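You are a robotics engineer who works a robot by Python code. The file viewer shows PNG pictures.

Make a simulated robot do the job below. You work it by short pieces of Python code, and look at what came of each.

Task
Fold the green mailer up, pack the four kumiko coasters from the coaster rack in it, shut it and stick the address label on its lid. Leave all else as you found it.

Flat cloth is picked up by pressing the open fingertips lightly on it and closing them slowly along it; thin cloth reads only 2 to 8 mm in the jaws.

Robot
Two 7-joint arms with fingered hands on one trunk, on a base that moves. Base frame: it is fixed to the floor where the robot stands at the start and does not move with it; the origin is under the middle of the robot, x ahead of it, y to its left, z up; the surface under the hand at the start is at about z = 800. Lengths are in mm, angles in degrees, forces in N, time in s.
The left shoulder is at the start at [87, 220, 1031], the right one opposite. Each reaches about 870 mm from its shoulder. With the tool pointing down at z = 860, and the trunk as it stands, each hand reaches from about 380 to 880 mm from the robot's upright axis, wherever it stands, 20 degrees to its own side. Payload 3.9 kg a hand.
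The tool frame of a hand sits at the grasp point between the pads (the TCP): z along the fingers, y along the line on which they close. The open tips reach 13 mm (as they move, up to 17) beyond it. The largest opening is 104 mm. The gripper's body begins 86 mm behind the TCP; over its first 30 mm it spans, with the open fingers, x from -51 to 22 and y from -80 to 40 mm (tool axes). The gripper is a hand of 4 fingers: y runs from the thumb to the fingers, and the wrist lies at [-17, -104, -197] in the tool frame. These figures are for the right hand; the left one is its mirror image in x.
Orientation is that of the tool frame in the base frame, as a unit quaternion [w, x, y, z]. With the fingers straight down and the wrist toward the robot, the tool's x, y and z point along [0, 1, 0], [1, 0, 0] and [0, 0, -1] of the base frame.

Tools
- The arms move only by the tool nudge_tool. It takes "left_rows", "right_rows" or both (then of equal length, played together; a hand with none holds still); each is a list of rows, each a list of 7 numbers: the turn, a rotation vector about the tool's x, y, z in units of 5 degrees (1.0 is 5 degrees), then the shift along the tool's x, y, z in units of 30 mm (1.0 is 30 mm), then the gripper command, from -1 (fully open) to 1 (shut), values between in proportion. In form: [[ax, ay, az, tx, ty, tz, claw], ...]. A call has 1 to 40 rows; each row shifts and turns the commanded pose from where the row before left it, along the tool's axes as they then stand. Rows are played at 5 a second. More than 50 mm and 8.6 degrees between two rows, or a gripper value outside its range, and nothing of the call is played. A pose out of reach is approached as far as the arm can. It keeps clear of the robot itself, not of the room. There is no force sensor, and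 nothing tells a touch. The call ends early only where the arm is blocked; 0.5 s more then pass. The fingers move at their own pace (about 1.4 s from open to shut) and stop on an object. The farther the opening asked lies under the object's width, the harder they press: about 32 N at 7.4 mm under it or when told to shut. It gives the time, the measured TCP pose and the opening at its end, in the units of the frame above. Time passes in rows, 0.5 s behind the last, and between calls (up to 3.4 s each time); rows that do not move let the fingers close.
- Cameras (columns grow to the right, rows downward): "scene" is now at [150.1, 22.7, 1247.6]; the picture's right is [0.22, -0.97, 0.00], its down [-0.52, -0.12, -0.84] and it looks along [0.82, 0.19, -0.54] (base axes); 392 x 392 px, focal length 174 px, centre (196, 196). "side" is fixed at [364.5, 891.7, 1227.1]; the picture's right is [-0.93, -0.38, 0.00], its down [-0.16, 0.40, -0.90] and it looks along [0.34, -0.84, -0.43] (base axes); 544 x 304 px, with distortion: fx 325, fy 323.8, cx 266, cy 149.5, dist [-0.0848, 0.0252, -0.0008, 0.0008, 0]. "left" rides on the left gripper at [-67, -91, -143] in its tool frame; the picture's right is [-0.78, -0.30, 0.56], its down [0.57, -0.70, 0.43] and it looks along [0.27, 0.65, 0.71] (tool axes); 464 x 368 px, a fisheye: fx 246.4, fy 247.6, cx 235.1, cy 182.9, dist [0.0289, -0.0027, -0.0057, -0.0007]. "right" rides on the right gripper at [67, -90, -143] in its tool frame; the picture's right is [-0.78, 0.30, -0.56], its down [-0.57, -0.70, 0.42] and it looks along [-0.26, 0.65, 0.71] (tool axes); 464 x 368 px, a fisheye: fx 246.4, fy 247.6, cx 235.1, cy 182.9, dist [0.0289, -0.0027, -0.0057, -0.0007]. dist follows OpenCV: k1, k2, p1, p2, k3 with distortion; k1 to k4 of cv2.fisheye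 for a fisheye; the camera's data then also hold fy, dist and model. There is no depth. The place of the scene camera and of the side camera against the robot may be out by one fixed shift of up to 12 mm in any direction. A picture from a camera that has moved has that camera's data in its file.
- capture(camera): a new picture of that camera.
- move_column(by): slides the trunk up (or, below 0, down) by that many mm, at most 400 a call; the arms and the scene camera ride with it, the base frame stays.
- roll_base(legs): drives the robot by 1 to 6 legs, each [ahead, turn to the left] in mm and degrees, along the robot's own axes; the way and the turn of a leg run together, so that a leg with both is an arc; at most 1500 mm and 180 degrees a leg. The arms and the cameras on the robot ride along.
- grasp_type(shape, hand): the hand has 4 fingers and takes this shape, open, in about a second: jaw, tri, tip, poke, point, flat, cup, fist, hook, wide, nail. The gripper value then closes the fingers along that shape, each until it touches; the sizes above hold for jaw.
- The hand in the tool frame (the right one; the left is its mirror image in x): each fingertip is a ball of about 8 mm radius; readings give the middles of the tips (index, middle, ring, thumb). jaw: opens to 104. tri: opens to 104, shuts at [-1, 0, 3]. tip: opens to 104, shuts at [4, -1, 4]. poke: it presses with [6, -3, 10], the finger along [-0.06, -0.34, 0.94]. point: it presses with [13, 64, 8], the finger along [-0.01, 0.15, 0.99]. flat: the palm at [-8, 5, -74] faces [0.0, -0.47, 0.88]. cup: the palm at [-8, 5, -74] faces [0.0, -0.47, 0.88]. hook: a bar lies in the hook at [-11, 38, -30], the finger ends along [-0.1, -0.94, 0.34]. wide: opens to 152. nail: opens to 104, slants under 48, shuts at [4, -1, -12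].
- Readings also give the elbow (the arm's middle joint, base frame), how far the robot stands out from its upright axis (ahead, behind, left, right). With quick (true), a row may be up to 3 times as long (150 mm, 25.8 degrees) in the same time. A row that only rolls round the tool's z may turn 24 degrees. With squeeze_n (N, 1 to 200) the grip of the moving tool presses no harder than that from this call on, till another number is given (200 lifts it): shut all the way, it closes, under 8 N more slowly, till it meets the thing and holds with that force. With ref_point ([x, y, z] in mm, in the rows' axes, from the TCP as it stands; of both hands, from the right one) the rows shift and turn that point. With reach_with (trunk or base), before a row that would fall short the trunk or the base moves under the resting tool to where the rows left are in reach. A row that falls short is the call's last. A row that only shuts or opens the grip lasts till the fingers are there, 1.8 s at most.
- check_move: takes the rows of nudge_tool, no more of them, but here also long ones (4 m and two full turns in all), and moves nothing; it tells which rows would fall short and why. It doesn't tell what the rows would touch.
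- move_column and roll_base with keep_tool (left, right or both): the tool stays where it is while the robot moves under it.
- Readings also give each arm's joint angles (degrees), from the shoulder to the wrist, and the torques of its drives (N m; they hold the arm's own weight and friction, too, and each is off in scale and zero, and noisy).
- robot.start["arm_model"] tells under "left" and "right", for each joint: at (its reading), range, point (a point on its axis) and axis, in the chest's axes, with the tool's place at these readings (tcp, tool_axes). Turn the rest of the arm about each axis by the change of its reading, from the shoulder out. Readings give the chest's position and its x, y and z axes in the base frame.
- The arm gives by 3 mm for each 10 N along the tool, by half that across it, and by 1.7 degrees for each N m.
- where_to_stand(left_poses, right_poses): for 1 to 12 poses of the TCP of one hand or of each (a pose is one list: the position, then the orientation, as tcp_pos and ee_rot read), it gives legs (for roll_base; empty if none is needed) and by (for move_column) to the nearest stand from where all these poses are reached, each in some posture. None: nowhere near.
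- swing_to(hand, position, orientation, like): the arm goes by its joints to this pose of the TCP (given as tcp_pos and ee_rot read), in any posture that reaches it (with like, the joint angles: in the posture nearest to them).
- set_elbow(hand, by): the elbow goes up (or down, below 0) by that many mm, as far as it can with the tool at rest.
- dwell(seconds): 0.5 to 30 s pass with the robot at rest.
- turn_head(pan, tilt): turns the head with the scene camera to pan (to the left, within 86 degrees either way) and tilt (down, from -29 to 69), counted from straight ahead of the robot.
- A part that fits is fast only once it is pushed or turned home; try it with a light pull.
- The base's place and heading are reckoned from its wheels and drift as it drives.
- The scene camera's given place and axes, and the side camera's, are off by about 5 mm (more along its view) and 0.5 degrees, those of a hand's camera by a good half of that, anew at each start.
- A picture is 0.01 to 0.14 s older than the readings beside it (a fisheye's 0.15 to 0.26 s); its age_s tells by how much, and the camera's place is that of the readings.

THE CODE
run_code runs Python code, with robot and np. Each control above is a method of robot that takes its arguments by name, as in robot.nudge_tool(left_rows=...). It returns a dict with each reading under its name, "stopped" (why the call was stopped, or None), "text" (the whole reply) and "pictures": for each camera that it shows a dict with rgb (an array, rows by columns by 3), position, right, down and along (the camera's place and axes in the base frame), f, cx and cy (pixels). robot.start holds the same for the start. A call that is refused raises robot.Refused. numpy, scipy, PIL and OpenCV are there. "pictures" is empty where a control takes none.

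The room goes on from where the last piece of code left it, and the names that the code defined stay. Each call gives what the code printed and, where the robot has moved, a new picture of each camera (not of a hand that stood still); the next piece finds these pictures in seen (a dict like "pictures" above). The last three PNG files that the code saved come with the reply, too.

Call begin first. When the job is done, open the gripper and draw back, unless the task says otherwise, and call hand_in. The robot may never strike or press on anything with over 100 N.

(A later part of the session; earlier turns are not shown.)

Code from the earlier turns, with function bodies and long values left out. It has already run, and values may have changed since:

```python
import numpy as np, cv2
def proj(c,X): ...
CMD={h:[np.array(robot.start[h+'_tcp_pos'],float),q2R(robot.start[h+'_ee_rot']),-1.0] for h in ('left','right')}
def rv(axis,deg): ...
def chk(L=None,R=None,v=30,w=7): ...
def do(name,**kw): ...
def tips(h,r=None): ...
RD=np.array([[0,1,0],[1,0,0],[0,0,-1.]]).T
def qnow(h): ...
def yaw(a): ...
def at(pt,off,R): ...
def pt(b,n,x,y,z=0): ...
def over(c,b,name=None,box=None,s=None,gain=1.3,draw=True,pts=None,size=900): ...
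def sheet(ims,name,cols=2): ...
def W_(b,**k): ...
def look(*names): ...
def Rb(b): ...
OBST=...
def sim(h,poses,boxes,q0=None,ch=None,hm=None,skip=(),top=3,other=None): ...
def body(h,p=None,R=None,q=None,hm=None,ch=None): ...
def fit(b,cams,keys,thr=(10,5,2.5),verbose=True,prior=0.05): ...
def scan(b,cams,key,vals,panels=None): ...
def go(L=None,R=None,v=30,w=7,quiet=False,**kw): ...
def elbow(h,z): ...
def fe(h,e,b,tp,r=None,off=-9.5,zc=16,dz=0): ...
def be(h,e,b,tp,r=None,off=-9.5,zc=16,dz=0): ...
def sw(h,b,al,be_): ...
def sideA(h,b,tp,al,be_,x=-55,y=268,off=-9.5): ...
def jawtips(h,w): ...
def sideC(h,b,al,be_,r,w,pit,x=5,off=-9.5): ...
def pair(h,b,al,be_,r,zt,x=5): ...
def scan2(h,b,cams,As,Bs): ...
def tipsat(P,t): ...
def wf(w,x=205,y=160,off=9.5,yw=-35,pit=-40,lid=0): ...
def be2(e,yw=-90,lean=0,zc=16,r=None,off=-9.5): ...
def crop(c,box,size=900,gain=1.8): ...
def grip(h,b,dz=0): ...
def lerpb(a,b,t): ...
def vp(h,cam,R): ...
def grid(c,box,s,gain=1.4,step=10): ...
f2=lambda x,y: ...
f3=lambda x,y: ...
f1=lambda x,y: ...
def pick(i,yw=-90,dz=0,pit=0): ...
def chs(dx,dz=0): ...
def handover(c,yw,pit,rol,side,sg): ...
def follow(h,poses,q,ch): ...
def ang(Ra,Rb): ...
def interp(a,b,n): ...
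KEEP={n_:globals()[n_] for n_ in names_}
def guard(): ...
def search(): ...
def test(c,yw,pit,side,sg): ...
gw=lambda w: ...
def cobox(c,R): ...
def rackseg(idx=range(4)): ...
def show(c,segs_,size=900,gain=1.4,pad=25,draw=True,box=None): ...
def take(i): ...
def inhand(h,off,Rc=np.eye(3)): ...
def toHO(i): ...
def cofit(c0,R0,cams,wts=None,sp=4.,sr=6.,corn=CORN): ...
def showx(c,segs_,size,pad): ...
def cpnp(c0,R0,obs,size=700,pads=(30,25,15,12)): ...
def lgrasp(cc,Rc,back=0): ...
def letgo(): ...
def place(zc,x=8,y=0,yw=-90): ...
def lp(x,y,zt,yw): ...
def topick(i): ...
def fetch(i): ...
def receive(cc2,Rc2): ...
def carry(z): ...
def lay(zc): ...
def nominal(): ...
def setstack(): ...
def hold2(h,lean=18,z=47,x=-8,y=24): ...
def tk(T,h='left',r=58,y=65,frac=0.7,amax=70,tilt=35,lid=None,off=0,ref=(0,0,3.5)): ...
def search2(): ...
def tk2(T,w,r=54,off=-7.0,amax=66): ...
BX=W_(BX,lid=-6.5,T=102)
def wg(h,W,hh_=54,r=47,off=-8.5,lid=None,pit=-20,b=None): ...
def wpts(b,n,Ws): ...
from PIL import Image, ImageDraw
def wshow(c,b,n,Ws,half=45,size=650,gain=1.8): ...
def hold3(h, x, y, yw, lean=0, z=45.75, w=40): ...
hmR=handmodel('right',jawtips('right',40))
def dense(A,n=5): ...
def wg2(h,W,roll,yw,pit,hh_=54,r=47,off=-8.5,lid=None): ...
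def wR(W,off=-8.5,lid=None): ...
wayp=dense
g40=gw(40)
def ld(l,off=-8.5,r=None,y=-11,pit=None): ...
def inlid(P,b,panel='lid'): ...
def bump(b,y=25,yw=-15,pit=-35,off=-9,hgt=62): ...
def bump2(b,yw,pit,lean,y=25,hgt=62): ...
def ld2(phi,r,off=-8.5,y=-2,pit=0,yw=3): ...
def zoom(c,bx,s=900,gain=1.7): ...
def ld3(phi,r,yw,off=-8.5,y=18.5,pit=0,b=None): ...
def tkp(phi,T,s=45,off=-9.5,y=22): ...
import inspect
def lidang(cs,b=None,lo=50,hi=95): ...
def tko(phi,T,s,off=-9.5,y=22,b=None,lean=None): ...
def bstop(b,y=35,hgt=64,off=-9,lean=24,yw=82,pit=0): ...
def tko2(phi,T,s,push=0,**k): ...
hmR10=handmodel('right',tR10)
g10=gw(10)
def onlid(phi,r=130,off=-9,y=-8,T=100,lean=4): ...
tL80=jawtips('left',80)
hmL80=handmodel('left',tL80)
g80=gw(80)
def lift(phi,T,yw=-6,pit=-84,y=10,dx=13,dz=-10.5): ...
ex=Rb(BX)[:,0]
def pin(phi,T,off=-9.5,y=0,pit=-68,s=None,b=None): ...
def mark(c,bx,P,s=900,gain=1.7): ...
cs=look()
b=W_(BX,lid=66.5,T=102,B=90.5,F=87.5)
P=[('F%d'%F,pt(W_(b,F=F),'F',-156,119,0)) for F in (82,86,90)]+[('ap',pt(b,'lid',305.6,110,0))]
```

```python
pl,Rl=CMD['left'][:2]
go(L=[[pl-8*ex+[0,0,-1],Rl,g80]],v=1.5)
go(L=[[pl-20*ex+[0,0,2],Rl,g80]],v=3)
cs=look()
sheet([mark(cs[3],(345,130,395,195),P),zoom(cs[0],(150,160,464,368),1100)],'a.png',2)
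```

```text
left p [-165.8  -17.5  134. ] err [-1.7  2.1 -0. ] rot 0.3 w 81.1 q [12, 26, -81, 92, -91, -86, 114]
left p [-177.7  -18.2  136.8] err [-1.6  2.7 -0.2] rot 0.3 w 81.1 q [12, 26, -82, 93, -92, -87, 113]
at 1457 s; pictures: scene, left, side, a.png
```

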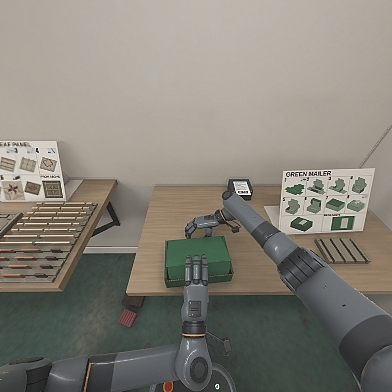

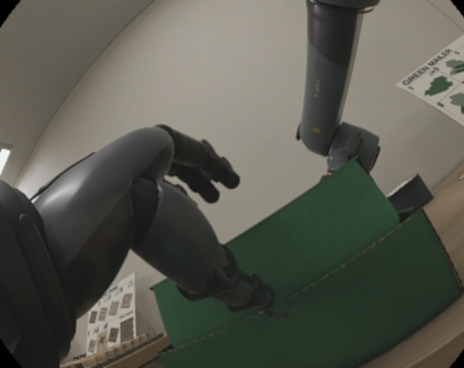

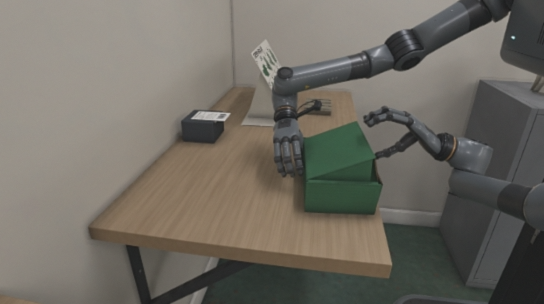

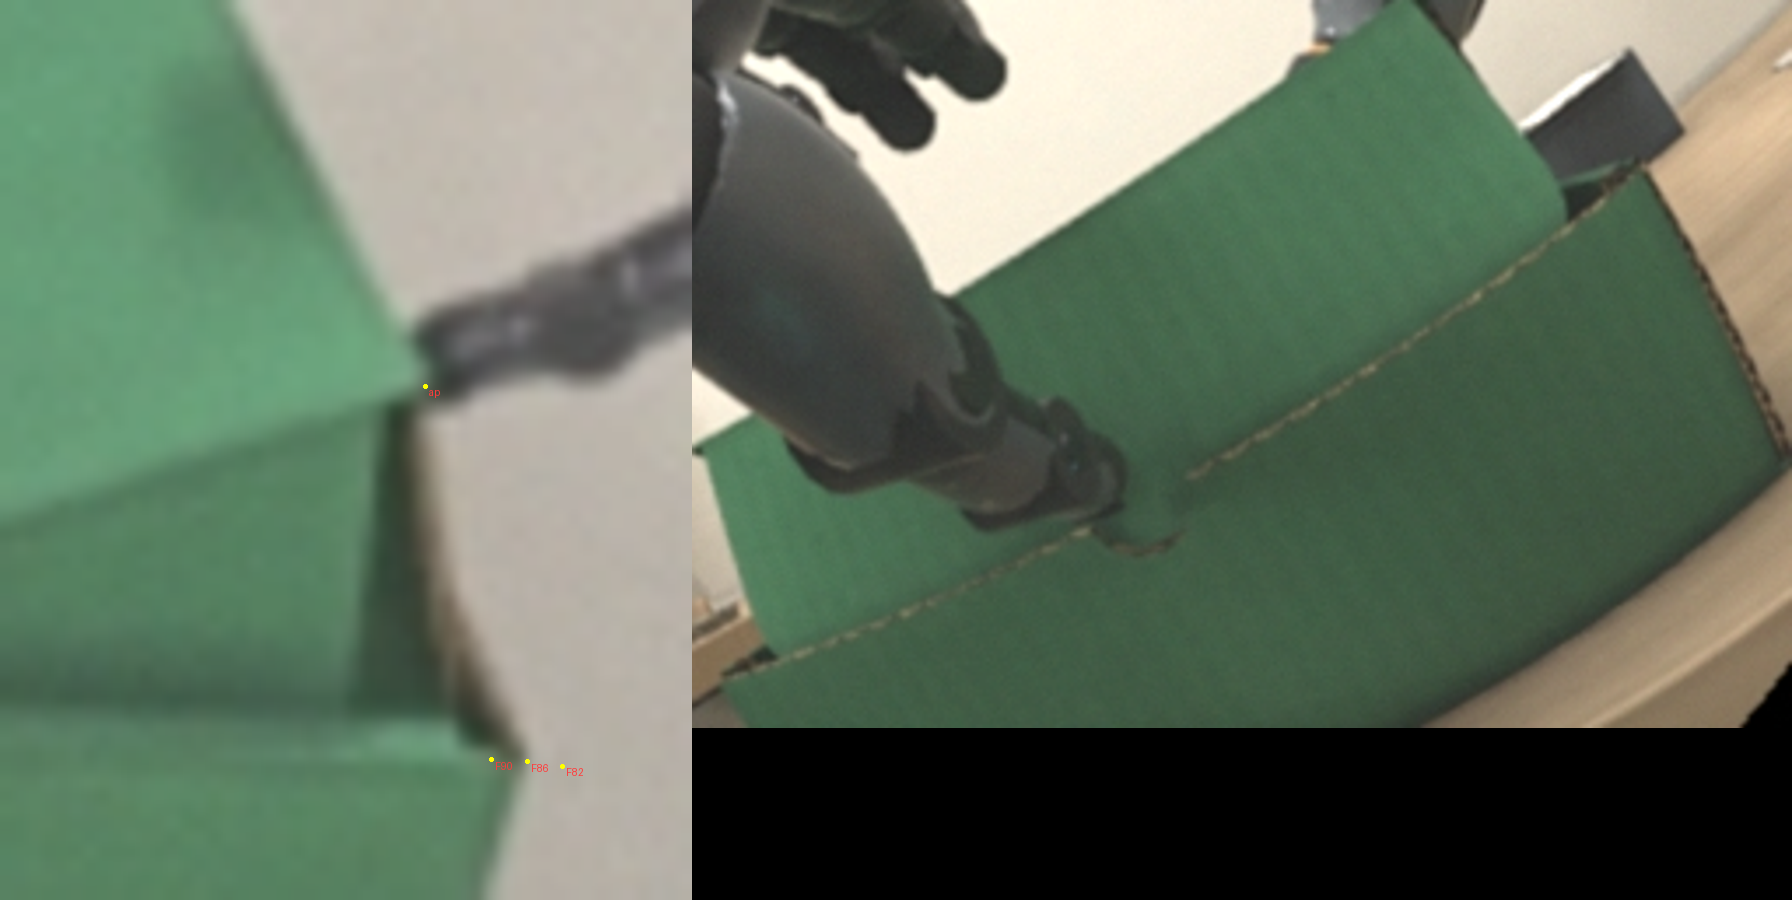

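```python
go(L=[[pl-85*ex+[0,0,5],Rl,g80]],v=12)
BX.update(B=90,F=86,lid=66.5,T=98)
pr_,Rr_=CMD['right'][:2]
c0,_=onlid(66,r=132,off=-28,y=0,lean=0)
PR6=[[pr_+12*ex+[0,0,45],Rr_],[np.array([-40,-20,165.]),c0[1]],c0[:2]]
D=wayp([[pr_,Rr_]]+PR6,2)
sim('right',D,[BX]*len(D),q0=qnow('right'),hm=hmR,skip=('floor','stack'),top=3,other=body('left',hm=hmL80));
go(R=[PR6[0]+[g40]],v=10)
go(R=[a+[g10] for a in PR6[1:]],v=14,w=4)
go(R=[onlid(f,r=r_,y=0,lean=0)[0] for f,r_ in ((66,132),(72,131),(78,130),(84,129),(88,128.5))],v=4)
cs=look()
sheet([zoom(cs[1],(20,70,340,350)),zoom(cs[3],(285,105,395,220))],'a.png',2); print(tips('right')[:,2])
```

```text
left p [-241.7  -24.7  141.5] err [-1.   2.9  1.5] rot 0.3 w 81.1 q [7, 26, -87, 96, -97, -92, 110]
  [48, 17, -33, 48, 99, -76, -70] m39  [('wr-OR', 90), ('wr-B', 91)] [('t3-B', 8), ('th-B', 8), ('t0-B', 9)] ('elbow', 'f0', 162)
  [49, 19, -33, 51, 100, -77, -67] m38  [('wr-OR', 111), ('wr-B', 112)] [('t3-B', 14), ('th-lid', 14), ('th-B', 14)] ('elbow', 'f0', 169)
  [45, 31, -41, 80, 94, -72, -53] m43  [('fore-lid', 160), ('wr-WR', 161)] [('t3-lid', 25), ('t3-B', 28), ('t0-lid', 32)] ('cam', 't0', 174)
  [49, 41, -49, 98, 88, -70, -43] m45  [('fore-lid', 198), ('fore-T', 200)] [('t0-lid', 52), ('t3-lid', 57), ('f0-lid', 58)] ('f0', 't2', 152)
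  [46, 47, -51, 108, 87, -66, -38] m35  [('wr-WR', 190), ('wr-lid', 190)] [('t0-lid', 36), ('t3-lid', 41), ('f0-lid', 42)] ('f0', 't2', 113)
  [43, 52, -53, 118, 85, -63, -34] m26  [('wr-lid', 176), ('wr-T', 176)] [('t0-lid', 19), ('t0-T', 24), ('t3-lid', 24)] ('f0', 't2', 74)
right p [ 9.7 -2.7 85.2] err [-0.4  0.3 -0.4] rot 0.3 w 39.8 q [50, 20, -36, 51, 102, -76, -67]
right p [-117.6  -27.8  162.8] err [ 0.9 -1.5 -0.8] rot 0.6 w 11.1 q [36, 46, -44, 117, 80, -71, -35]
right p [-137.9  -28.    99.5] err [-0.6  0.2  1.7] rot 0.1 w 10.5 q [30, 45, -49, 115, 74, -66, -39]
[95.22376885 95.72906143 98.93498748 96.17367563]
at 1468 s; pictures: scene, right, left, side, a.png
```

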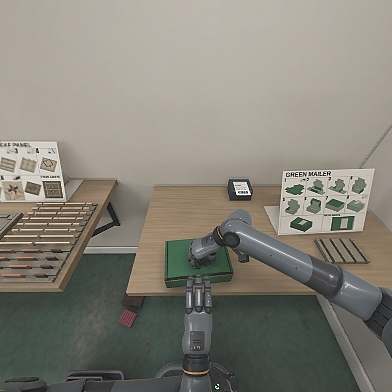

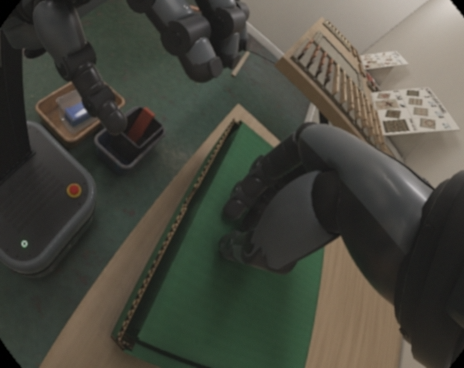

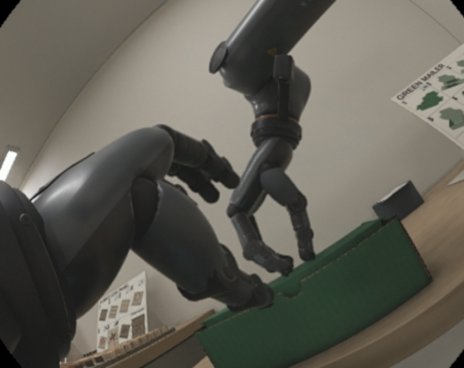

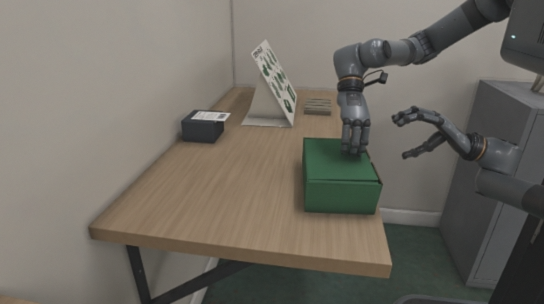

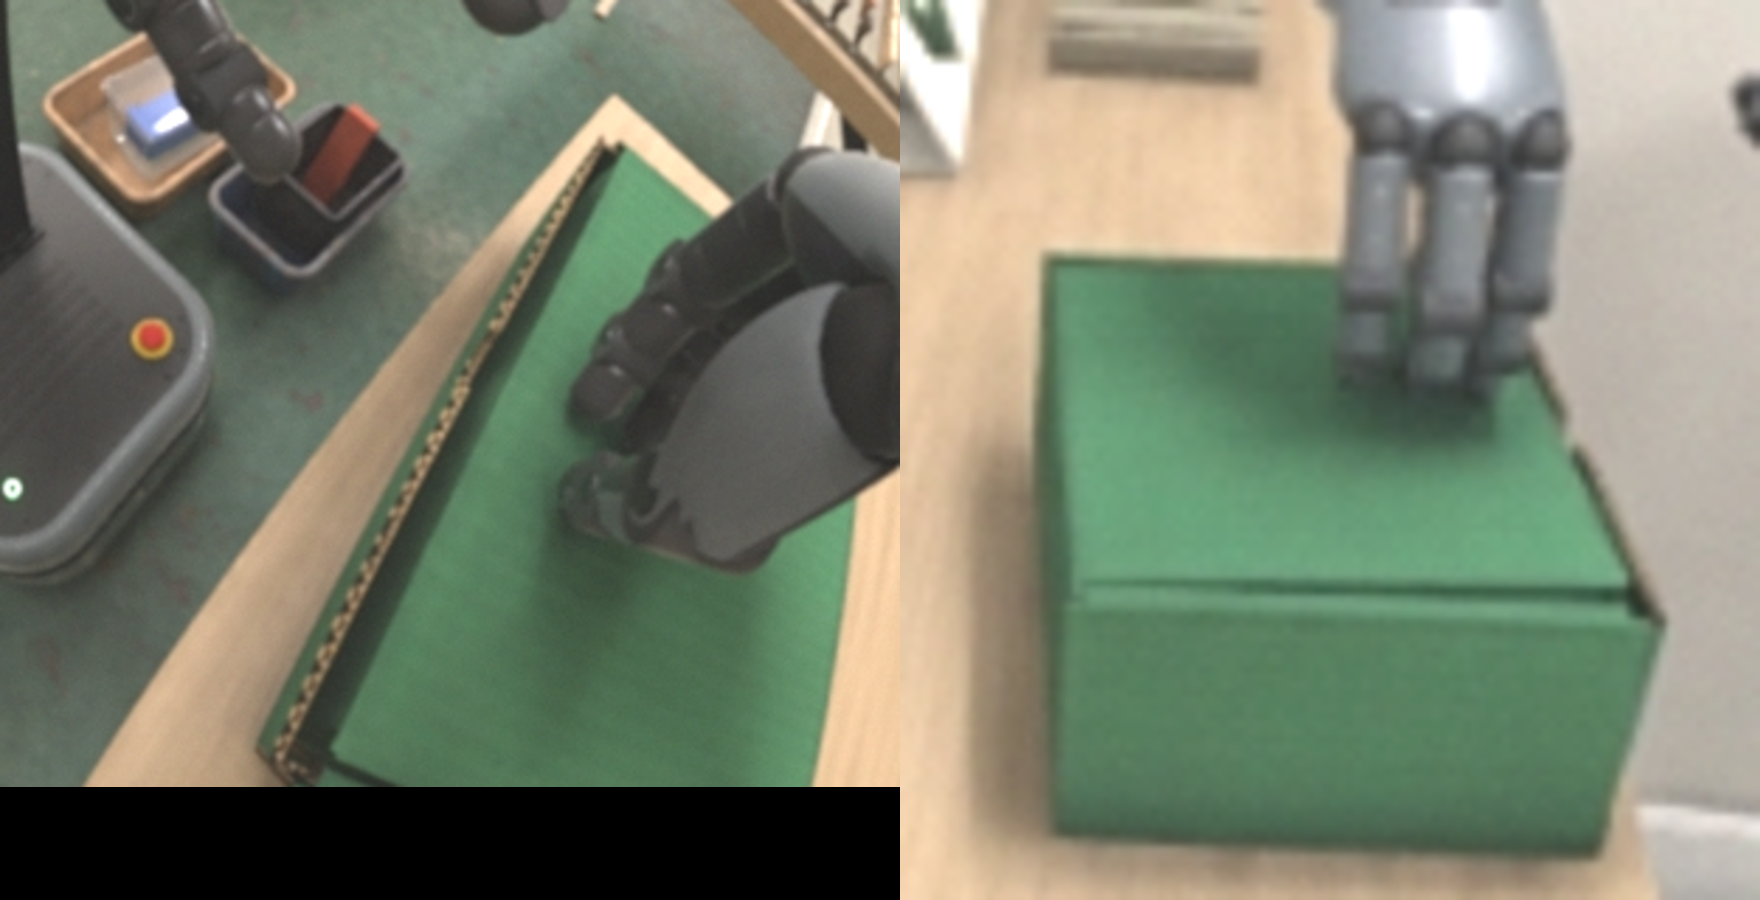

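```python
pr,Rr=CMD['right'][:2]
for dz_ in (-5,-9,-12):
    go(R=[[pr+[0,0,dz_],Rr,g10]],v=3); print(np.round(tips('right')[:,2],1))
csE=look()
go(R=[[pr+[0,0,10],Rr,g10]],v=3)
go(R=[[pr+[0,0,45],Rr,g10]],v=10)
do('dwell',seconds=3.0)
cs=look()
sheet([zoom(csE[1],(20,70,340,350)),zoom(csE[3],(285,105,395,220)),zoom(cs[1],(20,70,340,350)),zoom(cs[3],(285,105,395,220))],'a.png',2)
```

```text
right p [-138.6  -27.9   93.5] err [-1.3  0.3  0.7] rot 0.1 w 10.8 q [30, 45, -49, 115, 74, -65, -39]
[89.2 89.7 92.9 90.2]
right p [-137.8  -27.1   89.8] err [-0.5  1.1  1. ] rot 0.0 w 10.1 q [30, 44, -50, 114, 74, -65, -39]
[85.9 86.  89.2 86.5]
right p [-137.8  -27.    89.6] err [-0.5  1.2  3.8] rot 0.1 w 10.2 q [30, 44, -50, 114, 74, -65, -39]
[85.7 85.8 89.1 86.3]
right p [-138.5  -27.8  107.5] err [-1.3  0.4 -0.3] rot 0.2 w 8.9 q [31, 45, -48, 116, 75, -66, -38]
right p [-136.4  -27.5  142.8] err [0.8 0.7 0. ] rot 0.3 w 8.9 q [33, 46, -46, 119, 77, -69, -35]
at 1477 s; pictures: scene, right, side, a.png
```

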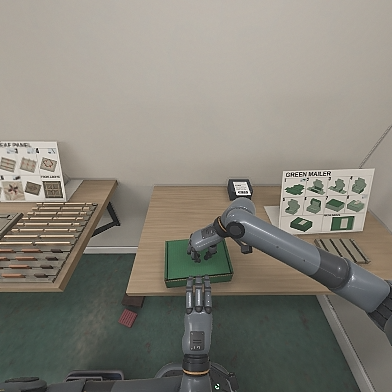

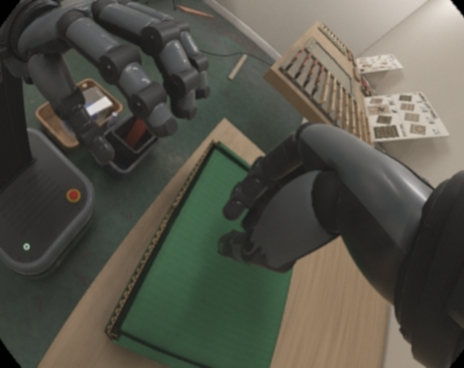

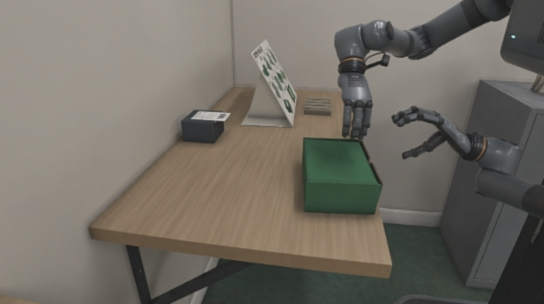

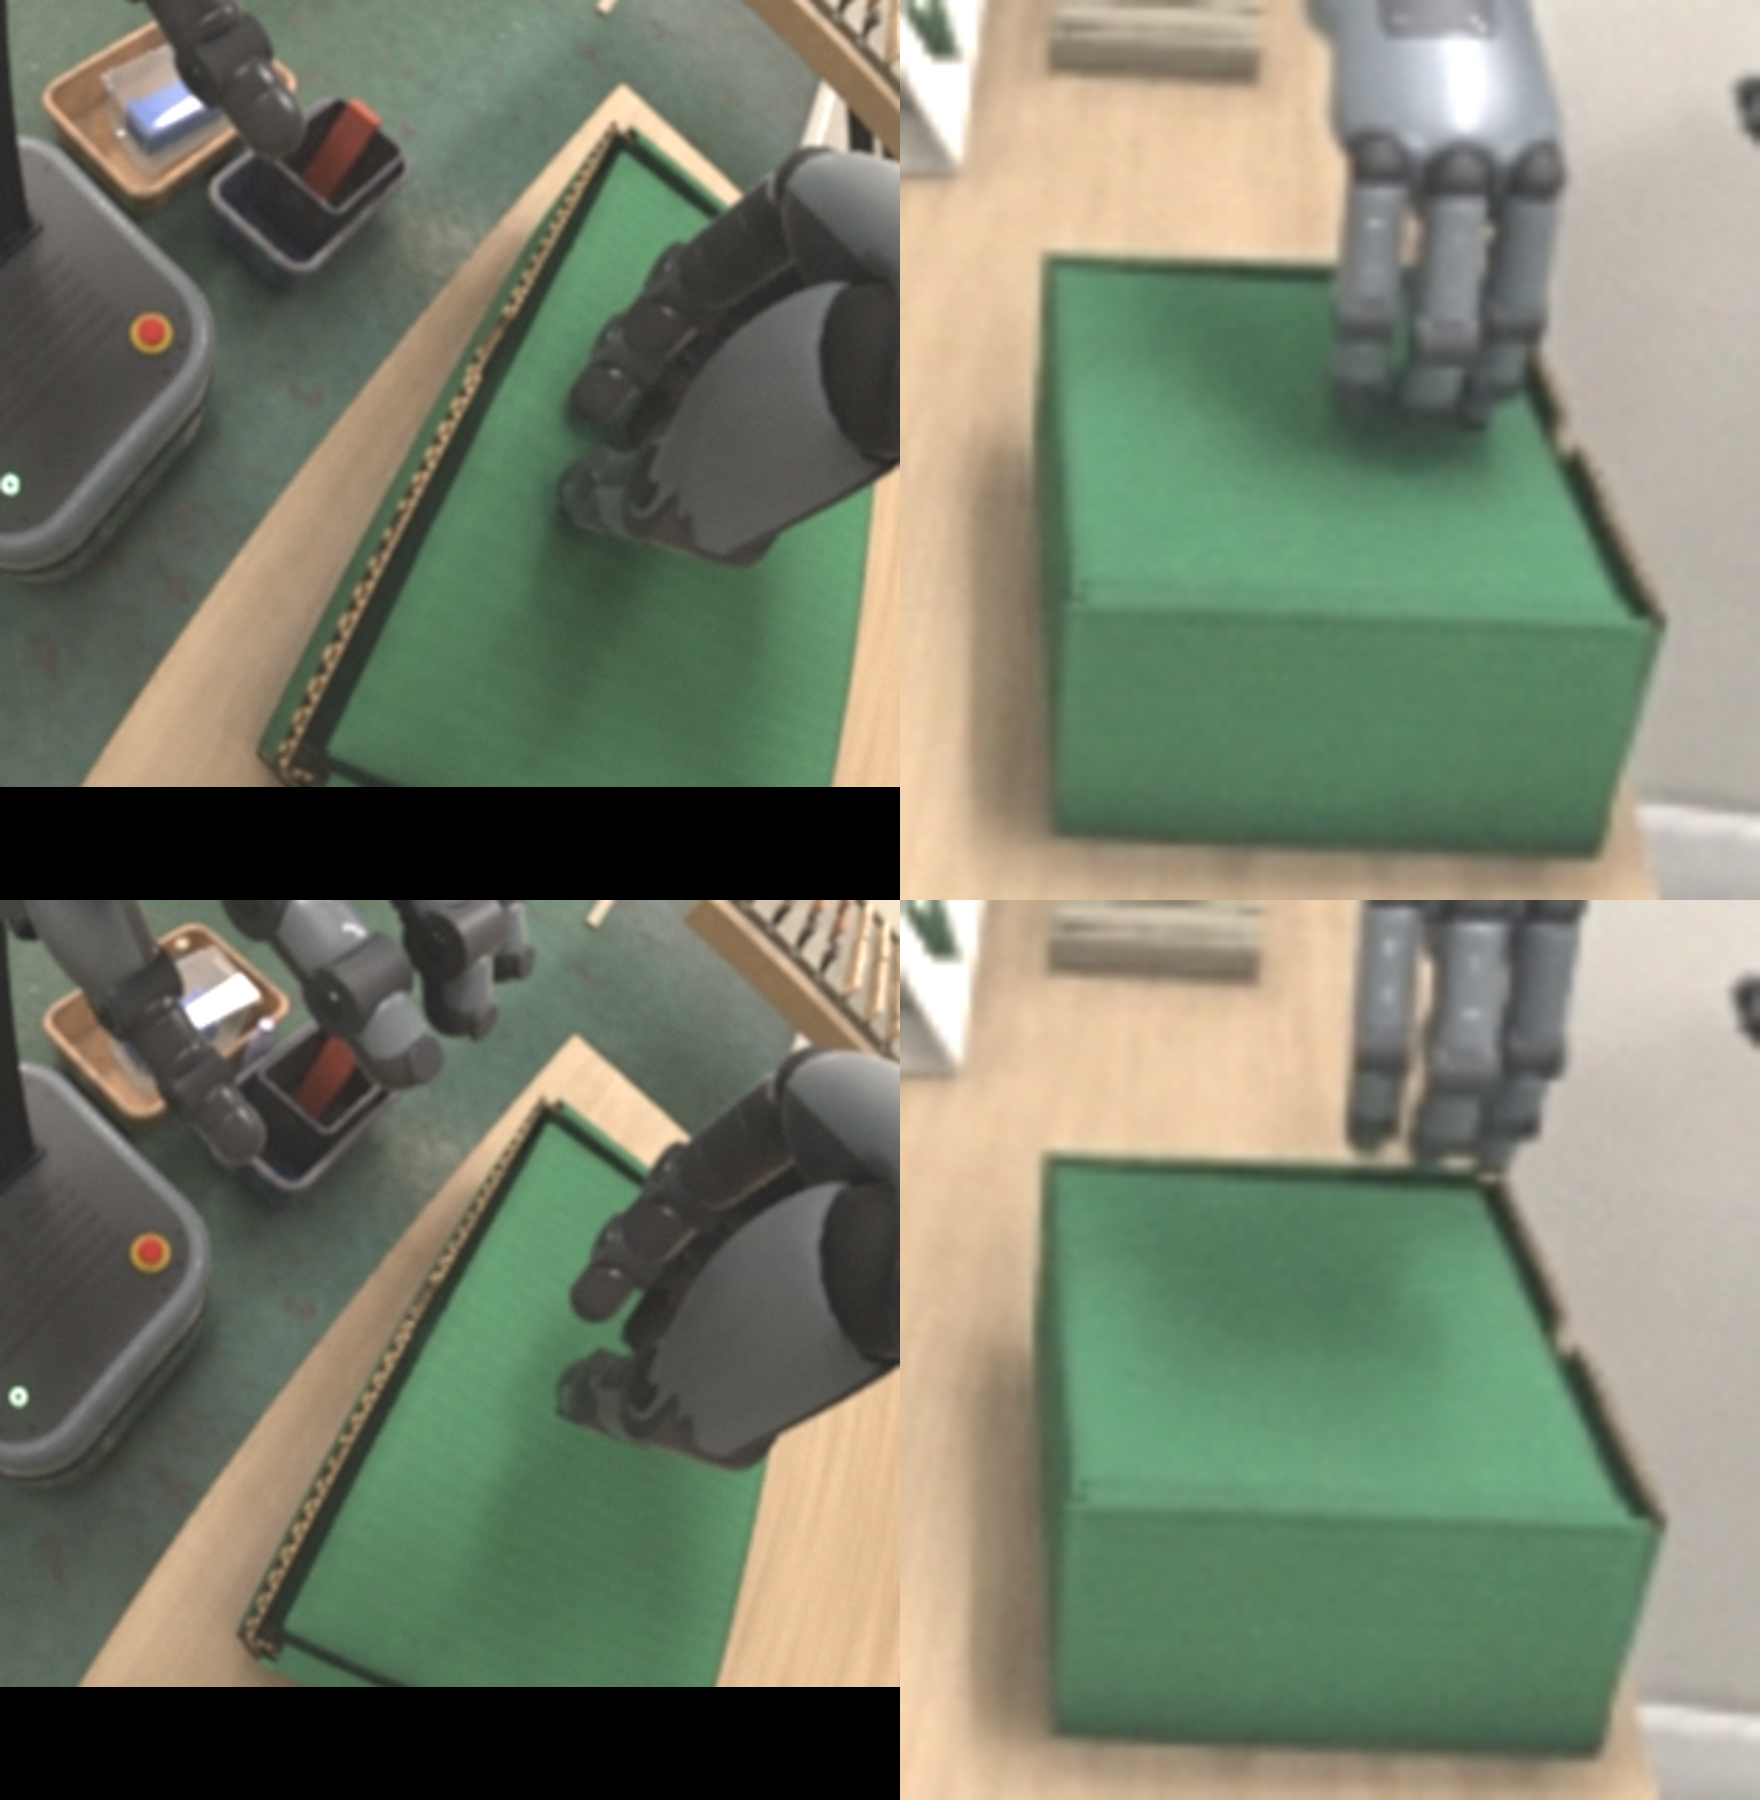

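```python
b=fit(W_(BX,lid=91.5,F=86,B=90,T=87),cs,['x','y','yaw'])
BX.update(x=b['x'],y=b['y'],yaw=b['yaw'],lid=91.5,F=86,B=90,T=87)
ex=Rb(BX)[:,0]
def thw(F,off=-9.5,y=30,hgt=66):
    R=Rb(BX)@yaw(-6)@rv([0,1,0],-68)@RD
    return [at(pt(W_(BX,F=F),'F',-77.3-hgt,y,off),tL80[3],R),R,g80]
oth=body('right',pr+[0,0,-11],Rr,hm=hmR10)
sim('left',[thw(86,-30),thw(86),thw(92)],[BX]*3,q0=qnow('left'),hm=hmL80,skip=('floor','stack'),top=3,other=oth);
```

```text
{'x': -96.0, 'y': -13.1, 'yaw': 5.8} n [303, 215, 162, 124] cost 147
  [-1, 27, -72, 91, -104, -79, 119] m35  [('fore-table', 157), ('fore-F', 170)] [('t3-F', 21), ('th-F', 27), ('t3-T', 30)] ('t0', 'palm', 6)
  [0, 26, -70, 91, -103, -77, 120] m37  [('fore-table', 137), ('fore-F', 150)] [('t3-F', 0), ('th-F', 6), ('t3-T', 10)] ('f0', 'palm', -10)
  [1, 26, -70, 90, -103, -76, 120] m38  [('fore-table', 131), ('fore-F', 143)] [('t3-F', -7), ('th-F', -1), ('t3-T', 3)] ('f0', 'palm', -16)
at 1477 s; pictures: none, as the robot has not moved
```

```python
ey=Rb(BX)[:,1]
prh=pr-18*ey+10*ex
oth=body('right',prh+[0,0,-11],Rr,hm=hmR10)
sim('left',[thw(86,-30,y=72),thw(86,y=72),thw(92,y=72)],[BX]*3,q0=qnow('left'),hm=hmL80,skip=('floor','stack'),top=3,other=oth);
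go(R=[[prh+[0,0,10],Rr,g10]],v=10); go(R=[[prh+[0,0,-12],Rr,g10]],v=3); print(np.round(tips('right')[:,2],1))
go(L=[thw(86,-40,y=72),thw(86,-14,y=72)],v=10)
go(L=[thw(86,y=72),thw(92,y=72)],v=2)
csE=look()
go(L=[thw(86,-25,y=72)],v=4)
cs=look()
sheet([zoom(csE[1],(20,70,340,350)),zoom(csE[3],(285,105,395,220)),zoom(cs[1],(20,70,340,350)),zoom(cs[3],(285,105,395,220))],'a.png',2)
```

```text
[-2, 34, -71, 96, -104, -79, 122] m35  [('fore-table', 162), ('fore-F', 173)] [('t3-F', 21), ('th-F', 27), ('t3-T', 30)] ('t0', 'f0', 42)
  [-1, 34, -69, 95, -103, -77, 123] m37  [('fore-table', 142), ('fore-F', 153)] [('t3-F', 0), ('th-F', 6), ('t3-T', 10)] ('t0', 'f0', 34)
  [-1, 34, -69, 95, -102, -77, 123] m38  [('fore-table', 136), ('fore-F', 146)] [('t3-F', -7), ('th-F', -1), ('t3-T', 3)] ('t0', 'f0', 33)
right p [-126.4  -44.8  107.9] err [-0.9  0.3  0.1] rot 0.2 w 8.9 q [31, 47, -47, 115, 78, -67, -41]
right p [-126.1  -45.3   88.8] err [-0.6 -0.2  3. ] rot 0.2 w 9.8 q [30, 45, -48, 112, 76, -66, -42]
[84.9 85.  88.2 85.5]
left p [-183.6   50.9  114.5] err [-0.7  2.2  2.4] rot 0.1 w 81.1 q [11, 37, -84, 96, -92, -89, 121]
left p [-172.8   51.8  114.1] err [-1.2  1.9  0.6] rot 0.3 w 76.8 q [12, 37, -83, 95, -91, -88, 122]
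left p [-194.7   48.2  113.5] err [-0.9  0.6  2.2] rot 0.1 w 81.6 q [10, 37, -84, 96, -93, -90, 121]
at 1488 s; pictures: scene, right, left, side, a.png
```

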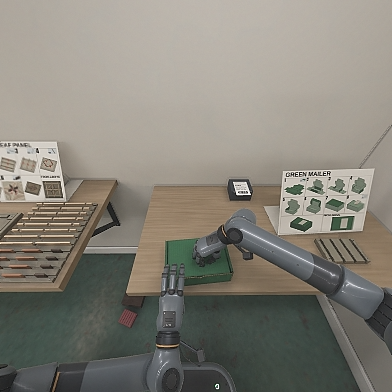

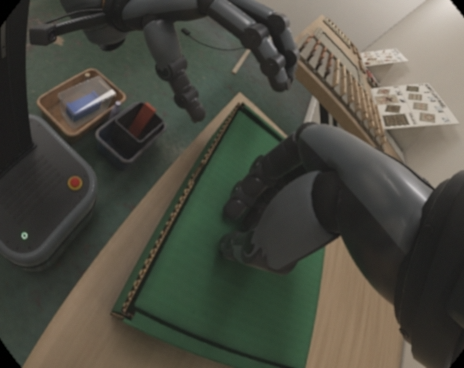

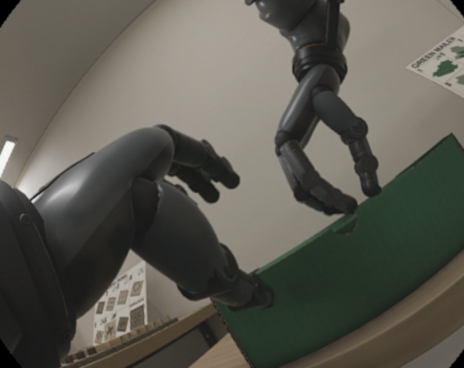

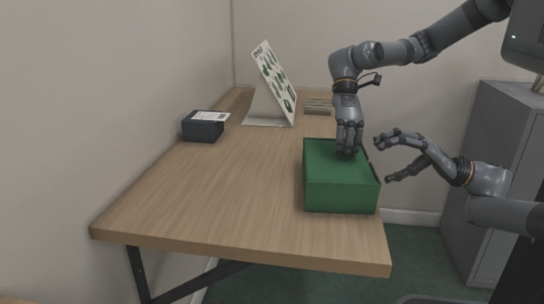

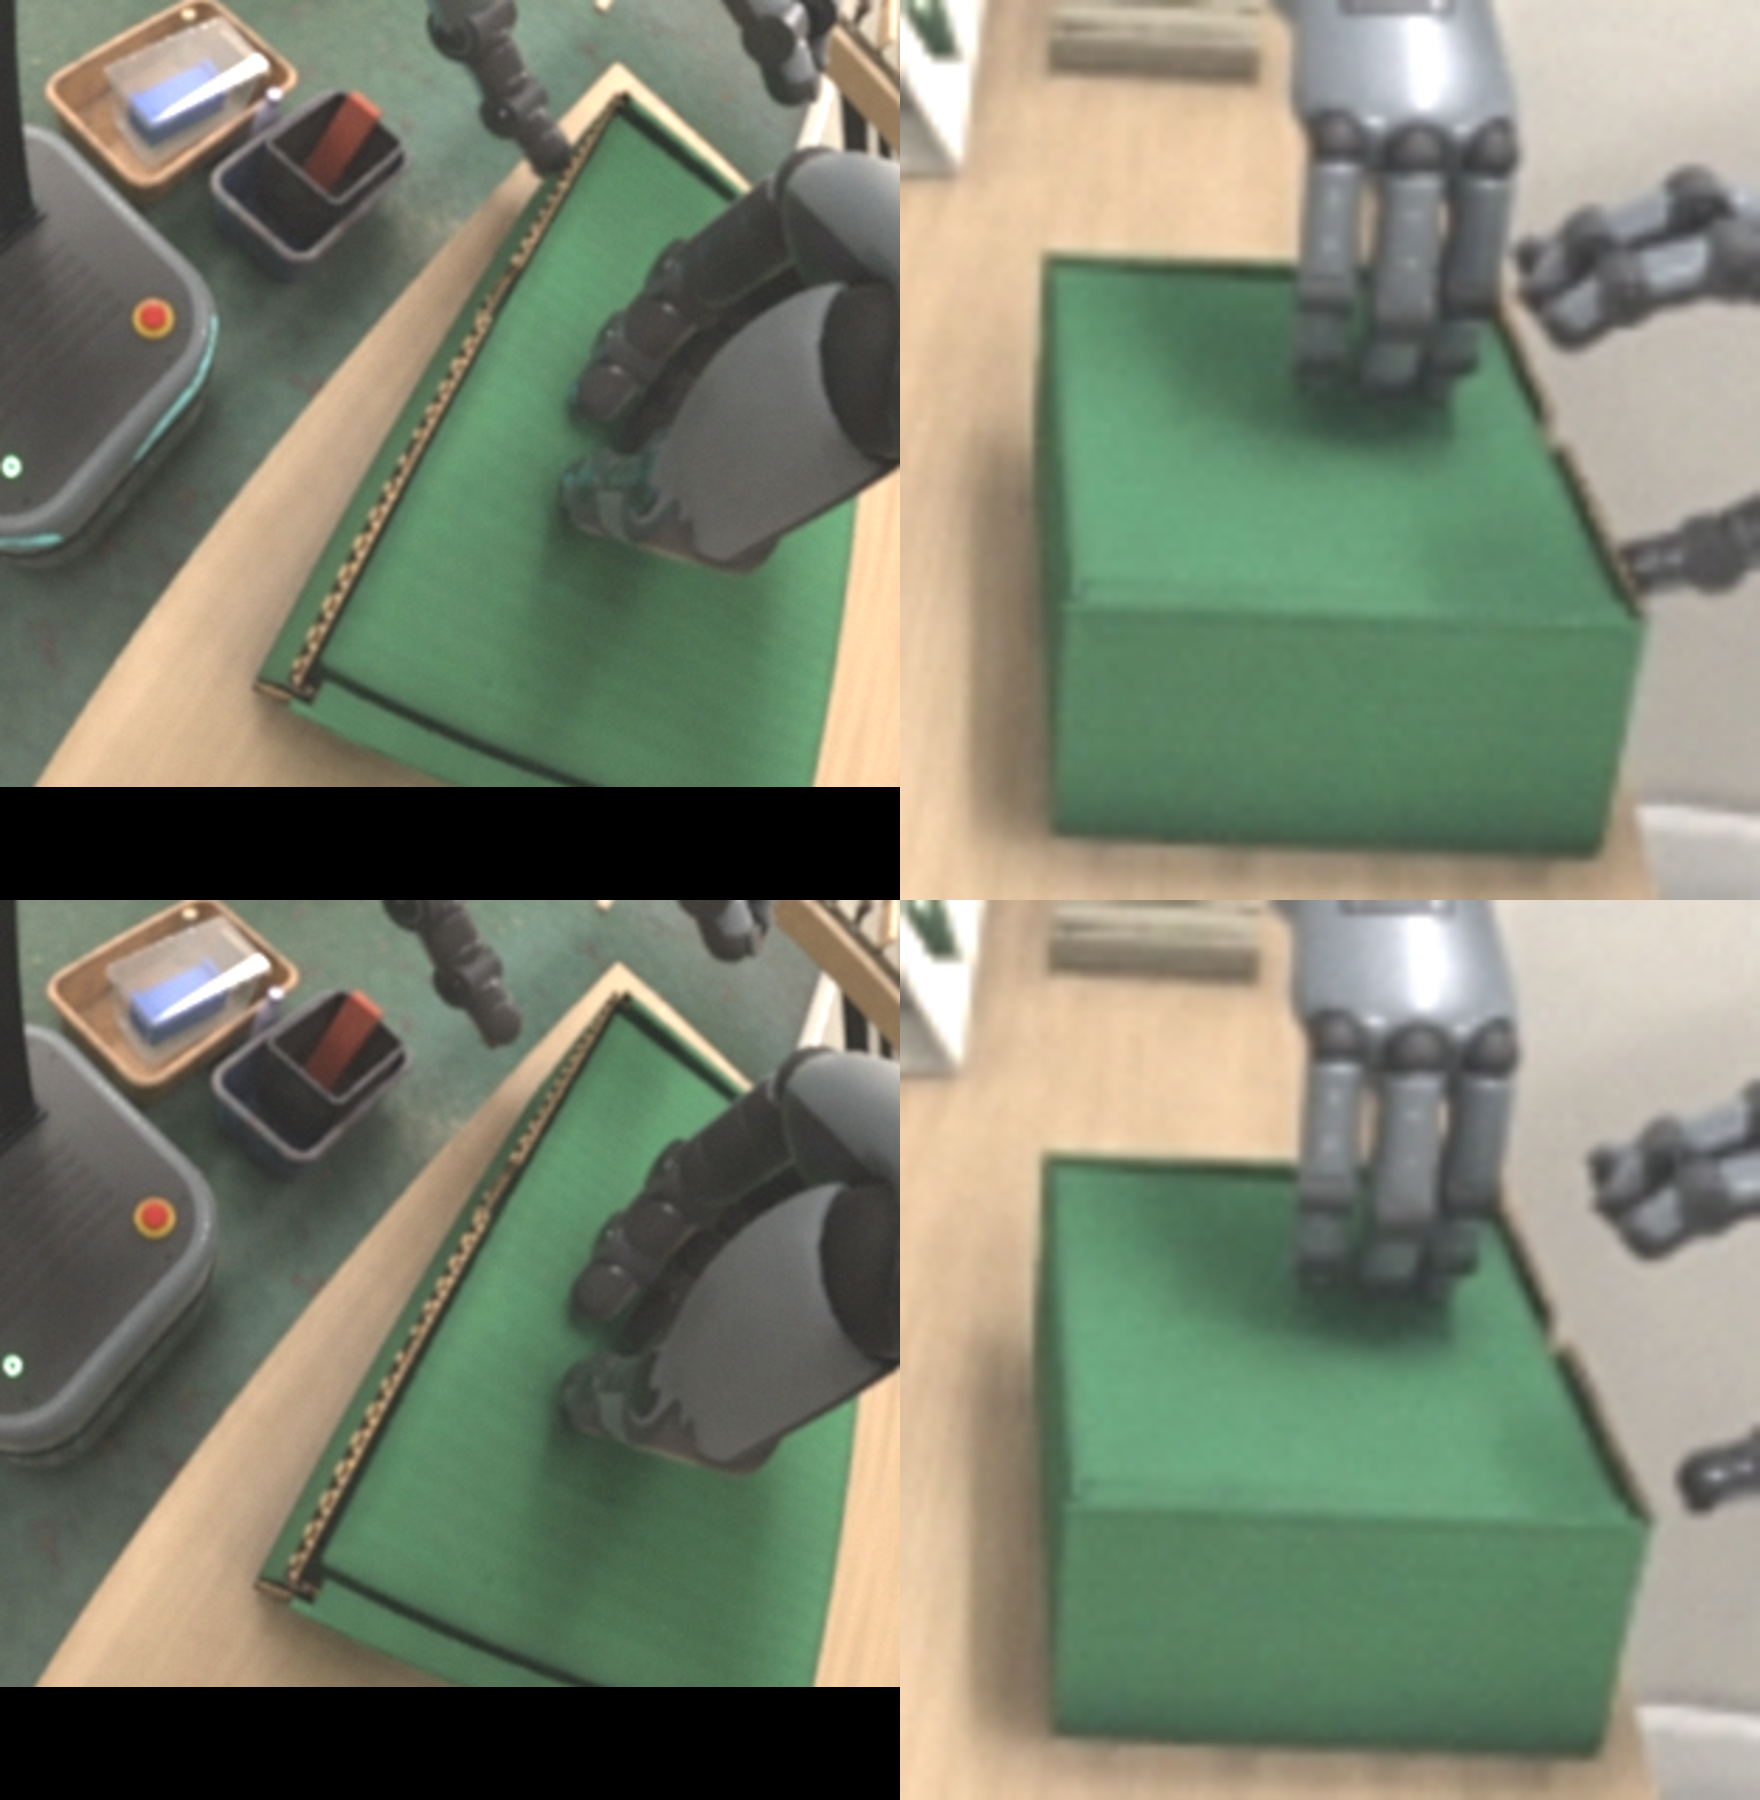

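```python
go(L=[thw(86,-70,y=90)],v=12)
go(R=[[prh+[0,0,10],Rr,g10]],v=3)
go(R=[[prh+[20,-60,90],Rr,g10]],v=14)
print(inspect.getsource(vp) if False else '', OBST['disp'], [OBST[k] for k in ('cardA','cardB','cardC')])
Rv=yaw(10)@rv([0,1,0],-12)@RD
pv=np.array([130,-290,190.])
D=wayp([CMD['right'][:2],[np.array([0,-200,200.]),yaw(45)@RD],[pv,Rv]],3)
sim('right',D,[BX]*len(D),q0=qnow('right'),hm=hmR10,skip=('floor','stack'),top=3);
r=chk(R=[[np.array([0,-200,200.]),yaw(45)@RD,g10],[pv,Rv,g10]])
if 'every row is in reach' in r['text']:
    go(R=[[np.array([0,-200,200.]),yaw(45)@RD,g10],[pv,Rv,g10]],v=22,w=5)
cs=look()
sheet([zoom(cs[1],(0,0,464,368),1100,1.2),zoom(cs[3],(165,95,255,155),900,1.3)],'a.png',2)
```

```text
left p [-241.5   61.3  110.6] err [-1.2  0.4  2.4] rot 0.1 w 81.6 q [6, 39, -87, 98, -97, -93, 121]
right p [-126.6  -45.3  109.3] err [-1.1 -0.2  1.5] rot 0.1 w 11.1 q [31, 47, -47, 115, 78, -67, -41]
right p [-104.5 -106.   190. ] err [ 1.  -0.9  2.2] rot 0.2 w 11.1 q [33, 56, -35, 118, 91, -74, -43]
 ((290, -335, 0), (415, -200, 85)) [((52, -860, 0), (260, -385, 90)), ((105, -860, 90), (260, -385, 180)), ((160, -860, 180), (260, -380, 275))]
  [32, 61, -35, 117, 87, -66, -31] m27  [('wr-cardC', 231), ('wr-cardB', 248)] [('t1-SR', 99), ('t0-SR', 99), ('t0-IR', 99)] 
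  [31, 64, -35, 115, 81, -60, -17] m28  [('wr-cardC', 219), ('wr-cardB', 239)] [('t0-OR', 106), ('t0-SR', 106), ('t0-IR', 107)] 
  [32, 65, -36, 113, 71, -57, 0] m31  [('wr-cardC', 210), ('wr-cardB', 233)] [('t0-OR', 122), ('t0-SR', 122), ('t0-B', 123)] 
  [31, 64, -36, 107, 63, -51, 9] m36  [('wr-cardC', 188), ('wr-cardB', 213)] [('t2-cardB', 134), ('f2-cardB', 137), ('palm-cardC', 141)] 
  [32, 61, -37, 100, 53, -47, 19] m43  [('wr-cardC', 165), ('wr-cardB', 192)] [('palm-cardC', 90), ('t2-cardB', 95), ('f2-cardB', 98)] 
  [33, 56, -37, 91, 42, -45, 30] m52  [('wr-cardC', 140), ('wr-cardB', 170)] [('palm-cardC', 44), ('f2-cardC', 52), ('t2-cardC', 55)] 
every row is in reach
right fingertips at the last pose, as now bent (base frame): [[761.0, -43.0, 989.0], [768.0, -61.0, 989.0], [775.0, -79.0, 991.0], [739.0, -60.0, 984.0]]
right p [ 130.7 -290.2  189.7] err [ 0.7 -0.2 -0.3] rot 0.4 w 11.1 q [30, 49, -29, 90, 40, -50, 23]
at 1498 s; pictures: scene, right, left, side, a.png
```

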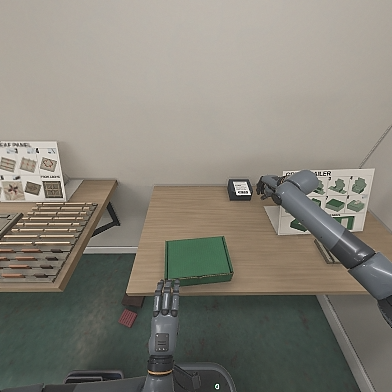

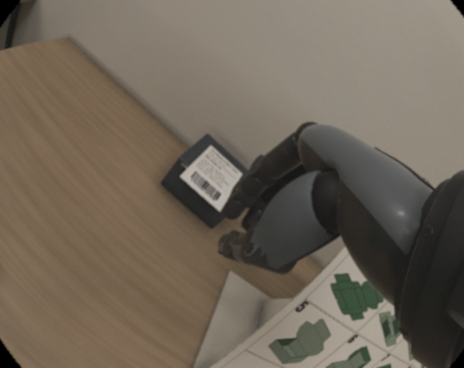

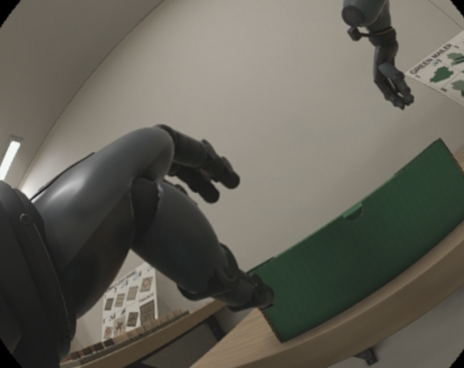

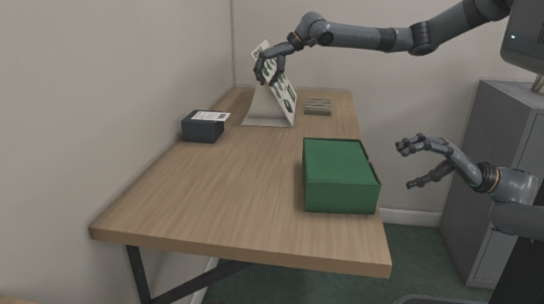

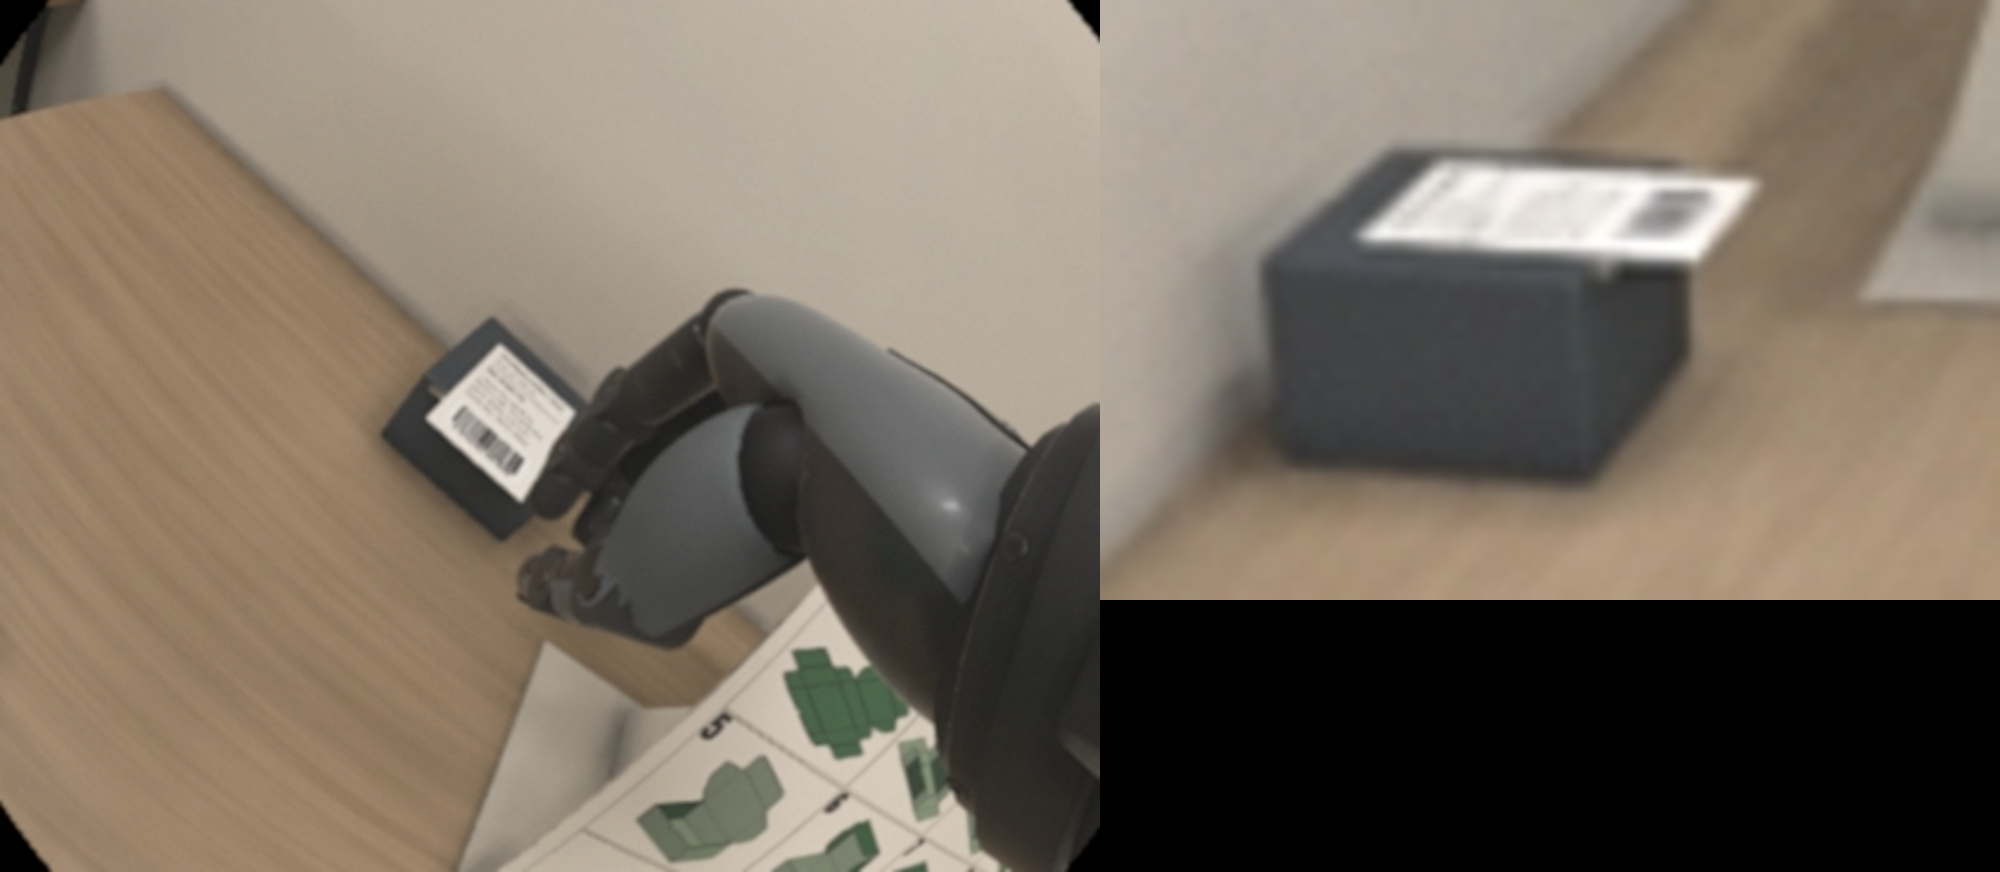

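```python
cV1=cs[1]; cSd=cs[3]; cSc=cs[2]
Rv2=yaw(0)@rv([0,1,0],8)@RD; pv2=np.array([265,-290,165.])
Rv3=yaw(-25)@rv([0,1,0],-25)@RD; pv3=np.array([235,-300,130.])
D=wayp([CMD['right'][:2],[pv2,Rv2],[pv3,Rv3]],2)
sim('right',D,[BX]*len(D),q0=qnow('right'),hm=hmR10,skip=('floor','stack'),top=3);
r=chk(R=[[pv2,Rv2,g10],[pv3,Rv3,g10]])
```

```text
[51, 39, -37, 60, 47, -54, 18] m58  [('wr-cardC', 80), ('fore-cardC', 142)] [('palm-cardC', 41), ('wrist-cardC', 46), ('f2-cardC', 50)] 
  [74, 29, -79, 26, 88, -49, 12] m23 UNREACH 63 2 [('wr-cardC', 58), ('fore-cardC', 134)] [('palm-cardC', 44), ('wrist-cardC', 46), ('t2-cardC', 56)] 
  [68, 35, -81, 40, 52, -35, 55] m37  [('wr-cardC', 68), ('fore-cardC', 130)] [('palm-cardC', 35), ('f2-cardC', 41), ('f2-cardB', 46)] 
  [54, 37, -70, 50, 2, -44, 96] m48  [('wr-cardC', 115), ('fore-OR', 119)] [('f2-cardC', 32), ('f2-cardB', 36), ('palm-cardC', 37)] 
right hand would fall short: row 4, 5 (row 4: the arm is stretched; short by 8.0 mm and 1.0 degrees; another posture of the arm reaches the last pose; with reach_with the robot looks for a place from which the rows are in reach)
right fingertips at the last pose, as now bent (base frame): [[871.0, -39.0, 931.0], [866.0, -58.0, 931.0], [861.0, -77.0, 934.0], [845.0, -41.0, 921.0]]
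at 1498 s; pictures: scene, side
```

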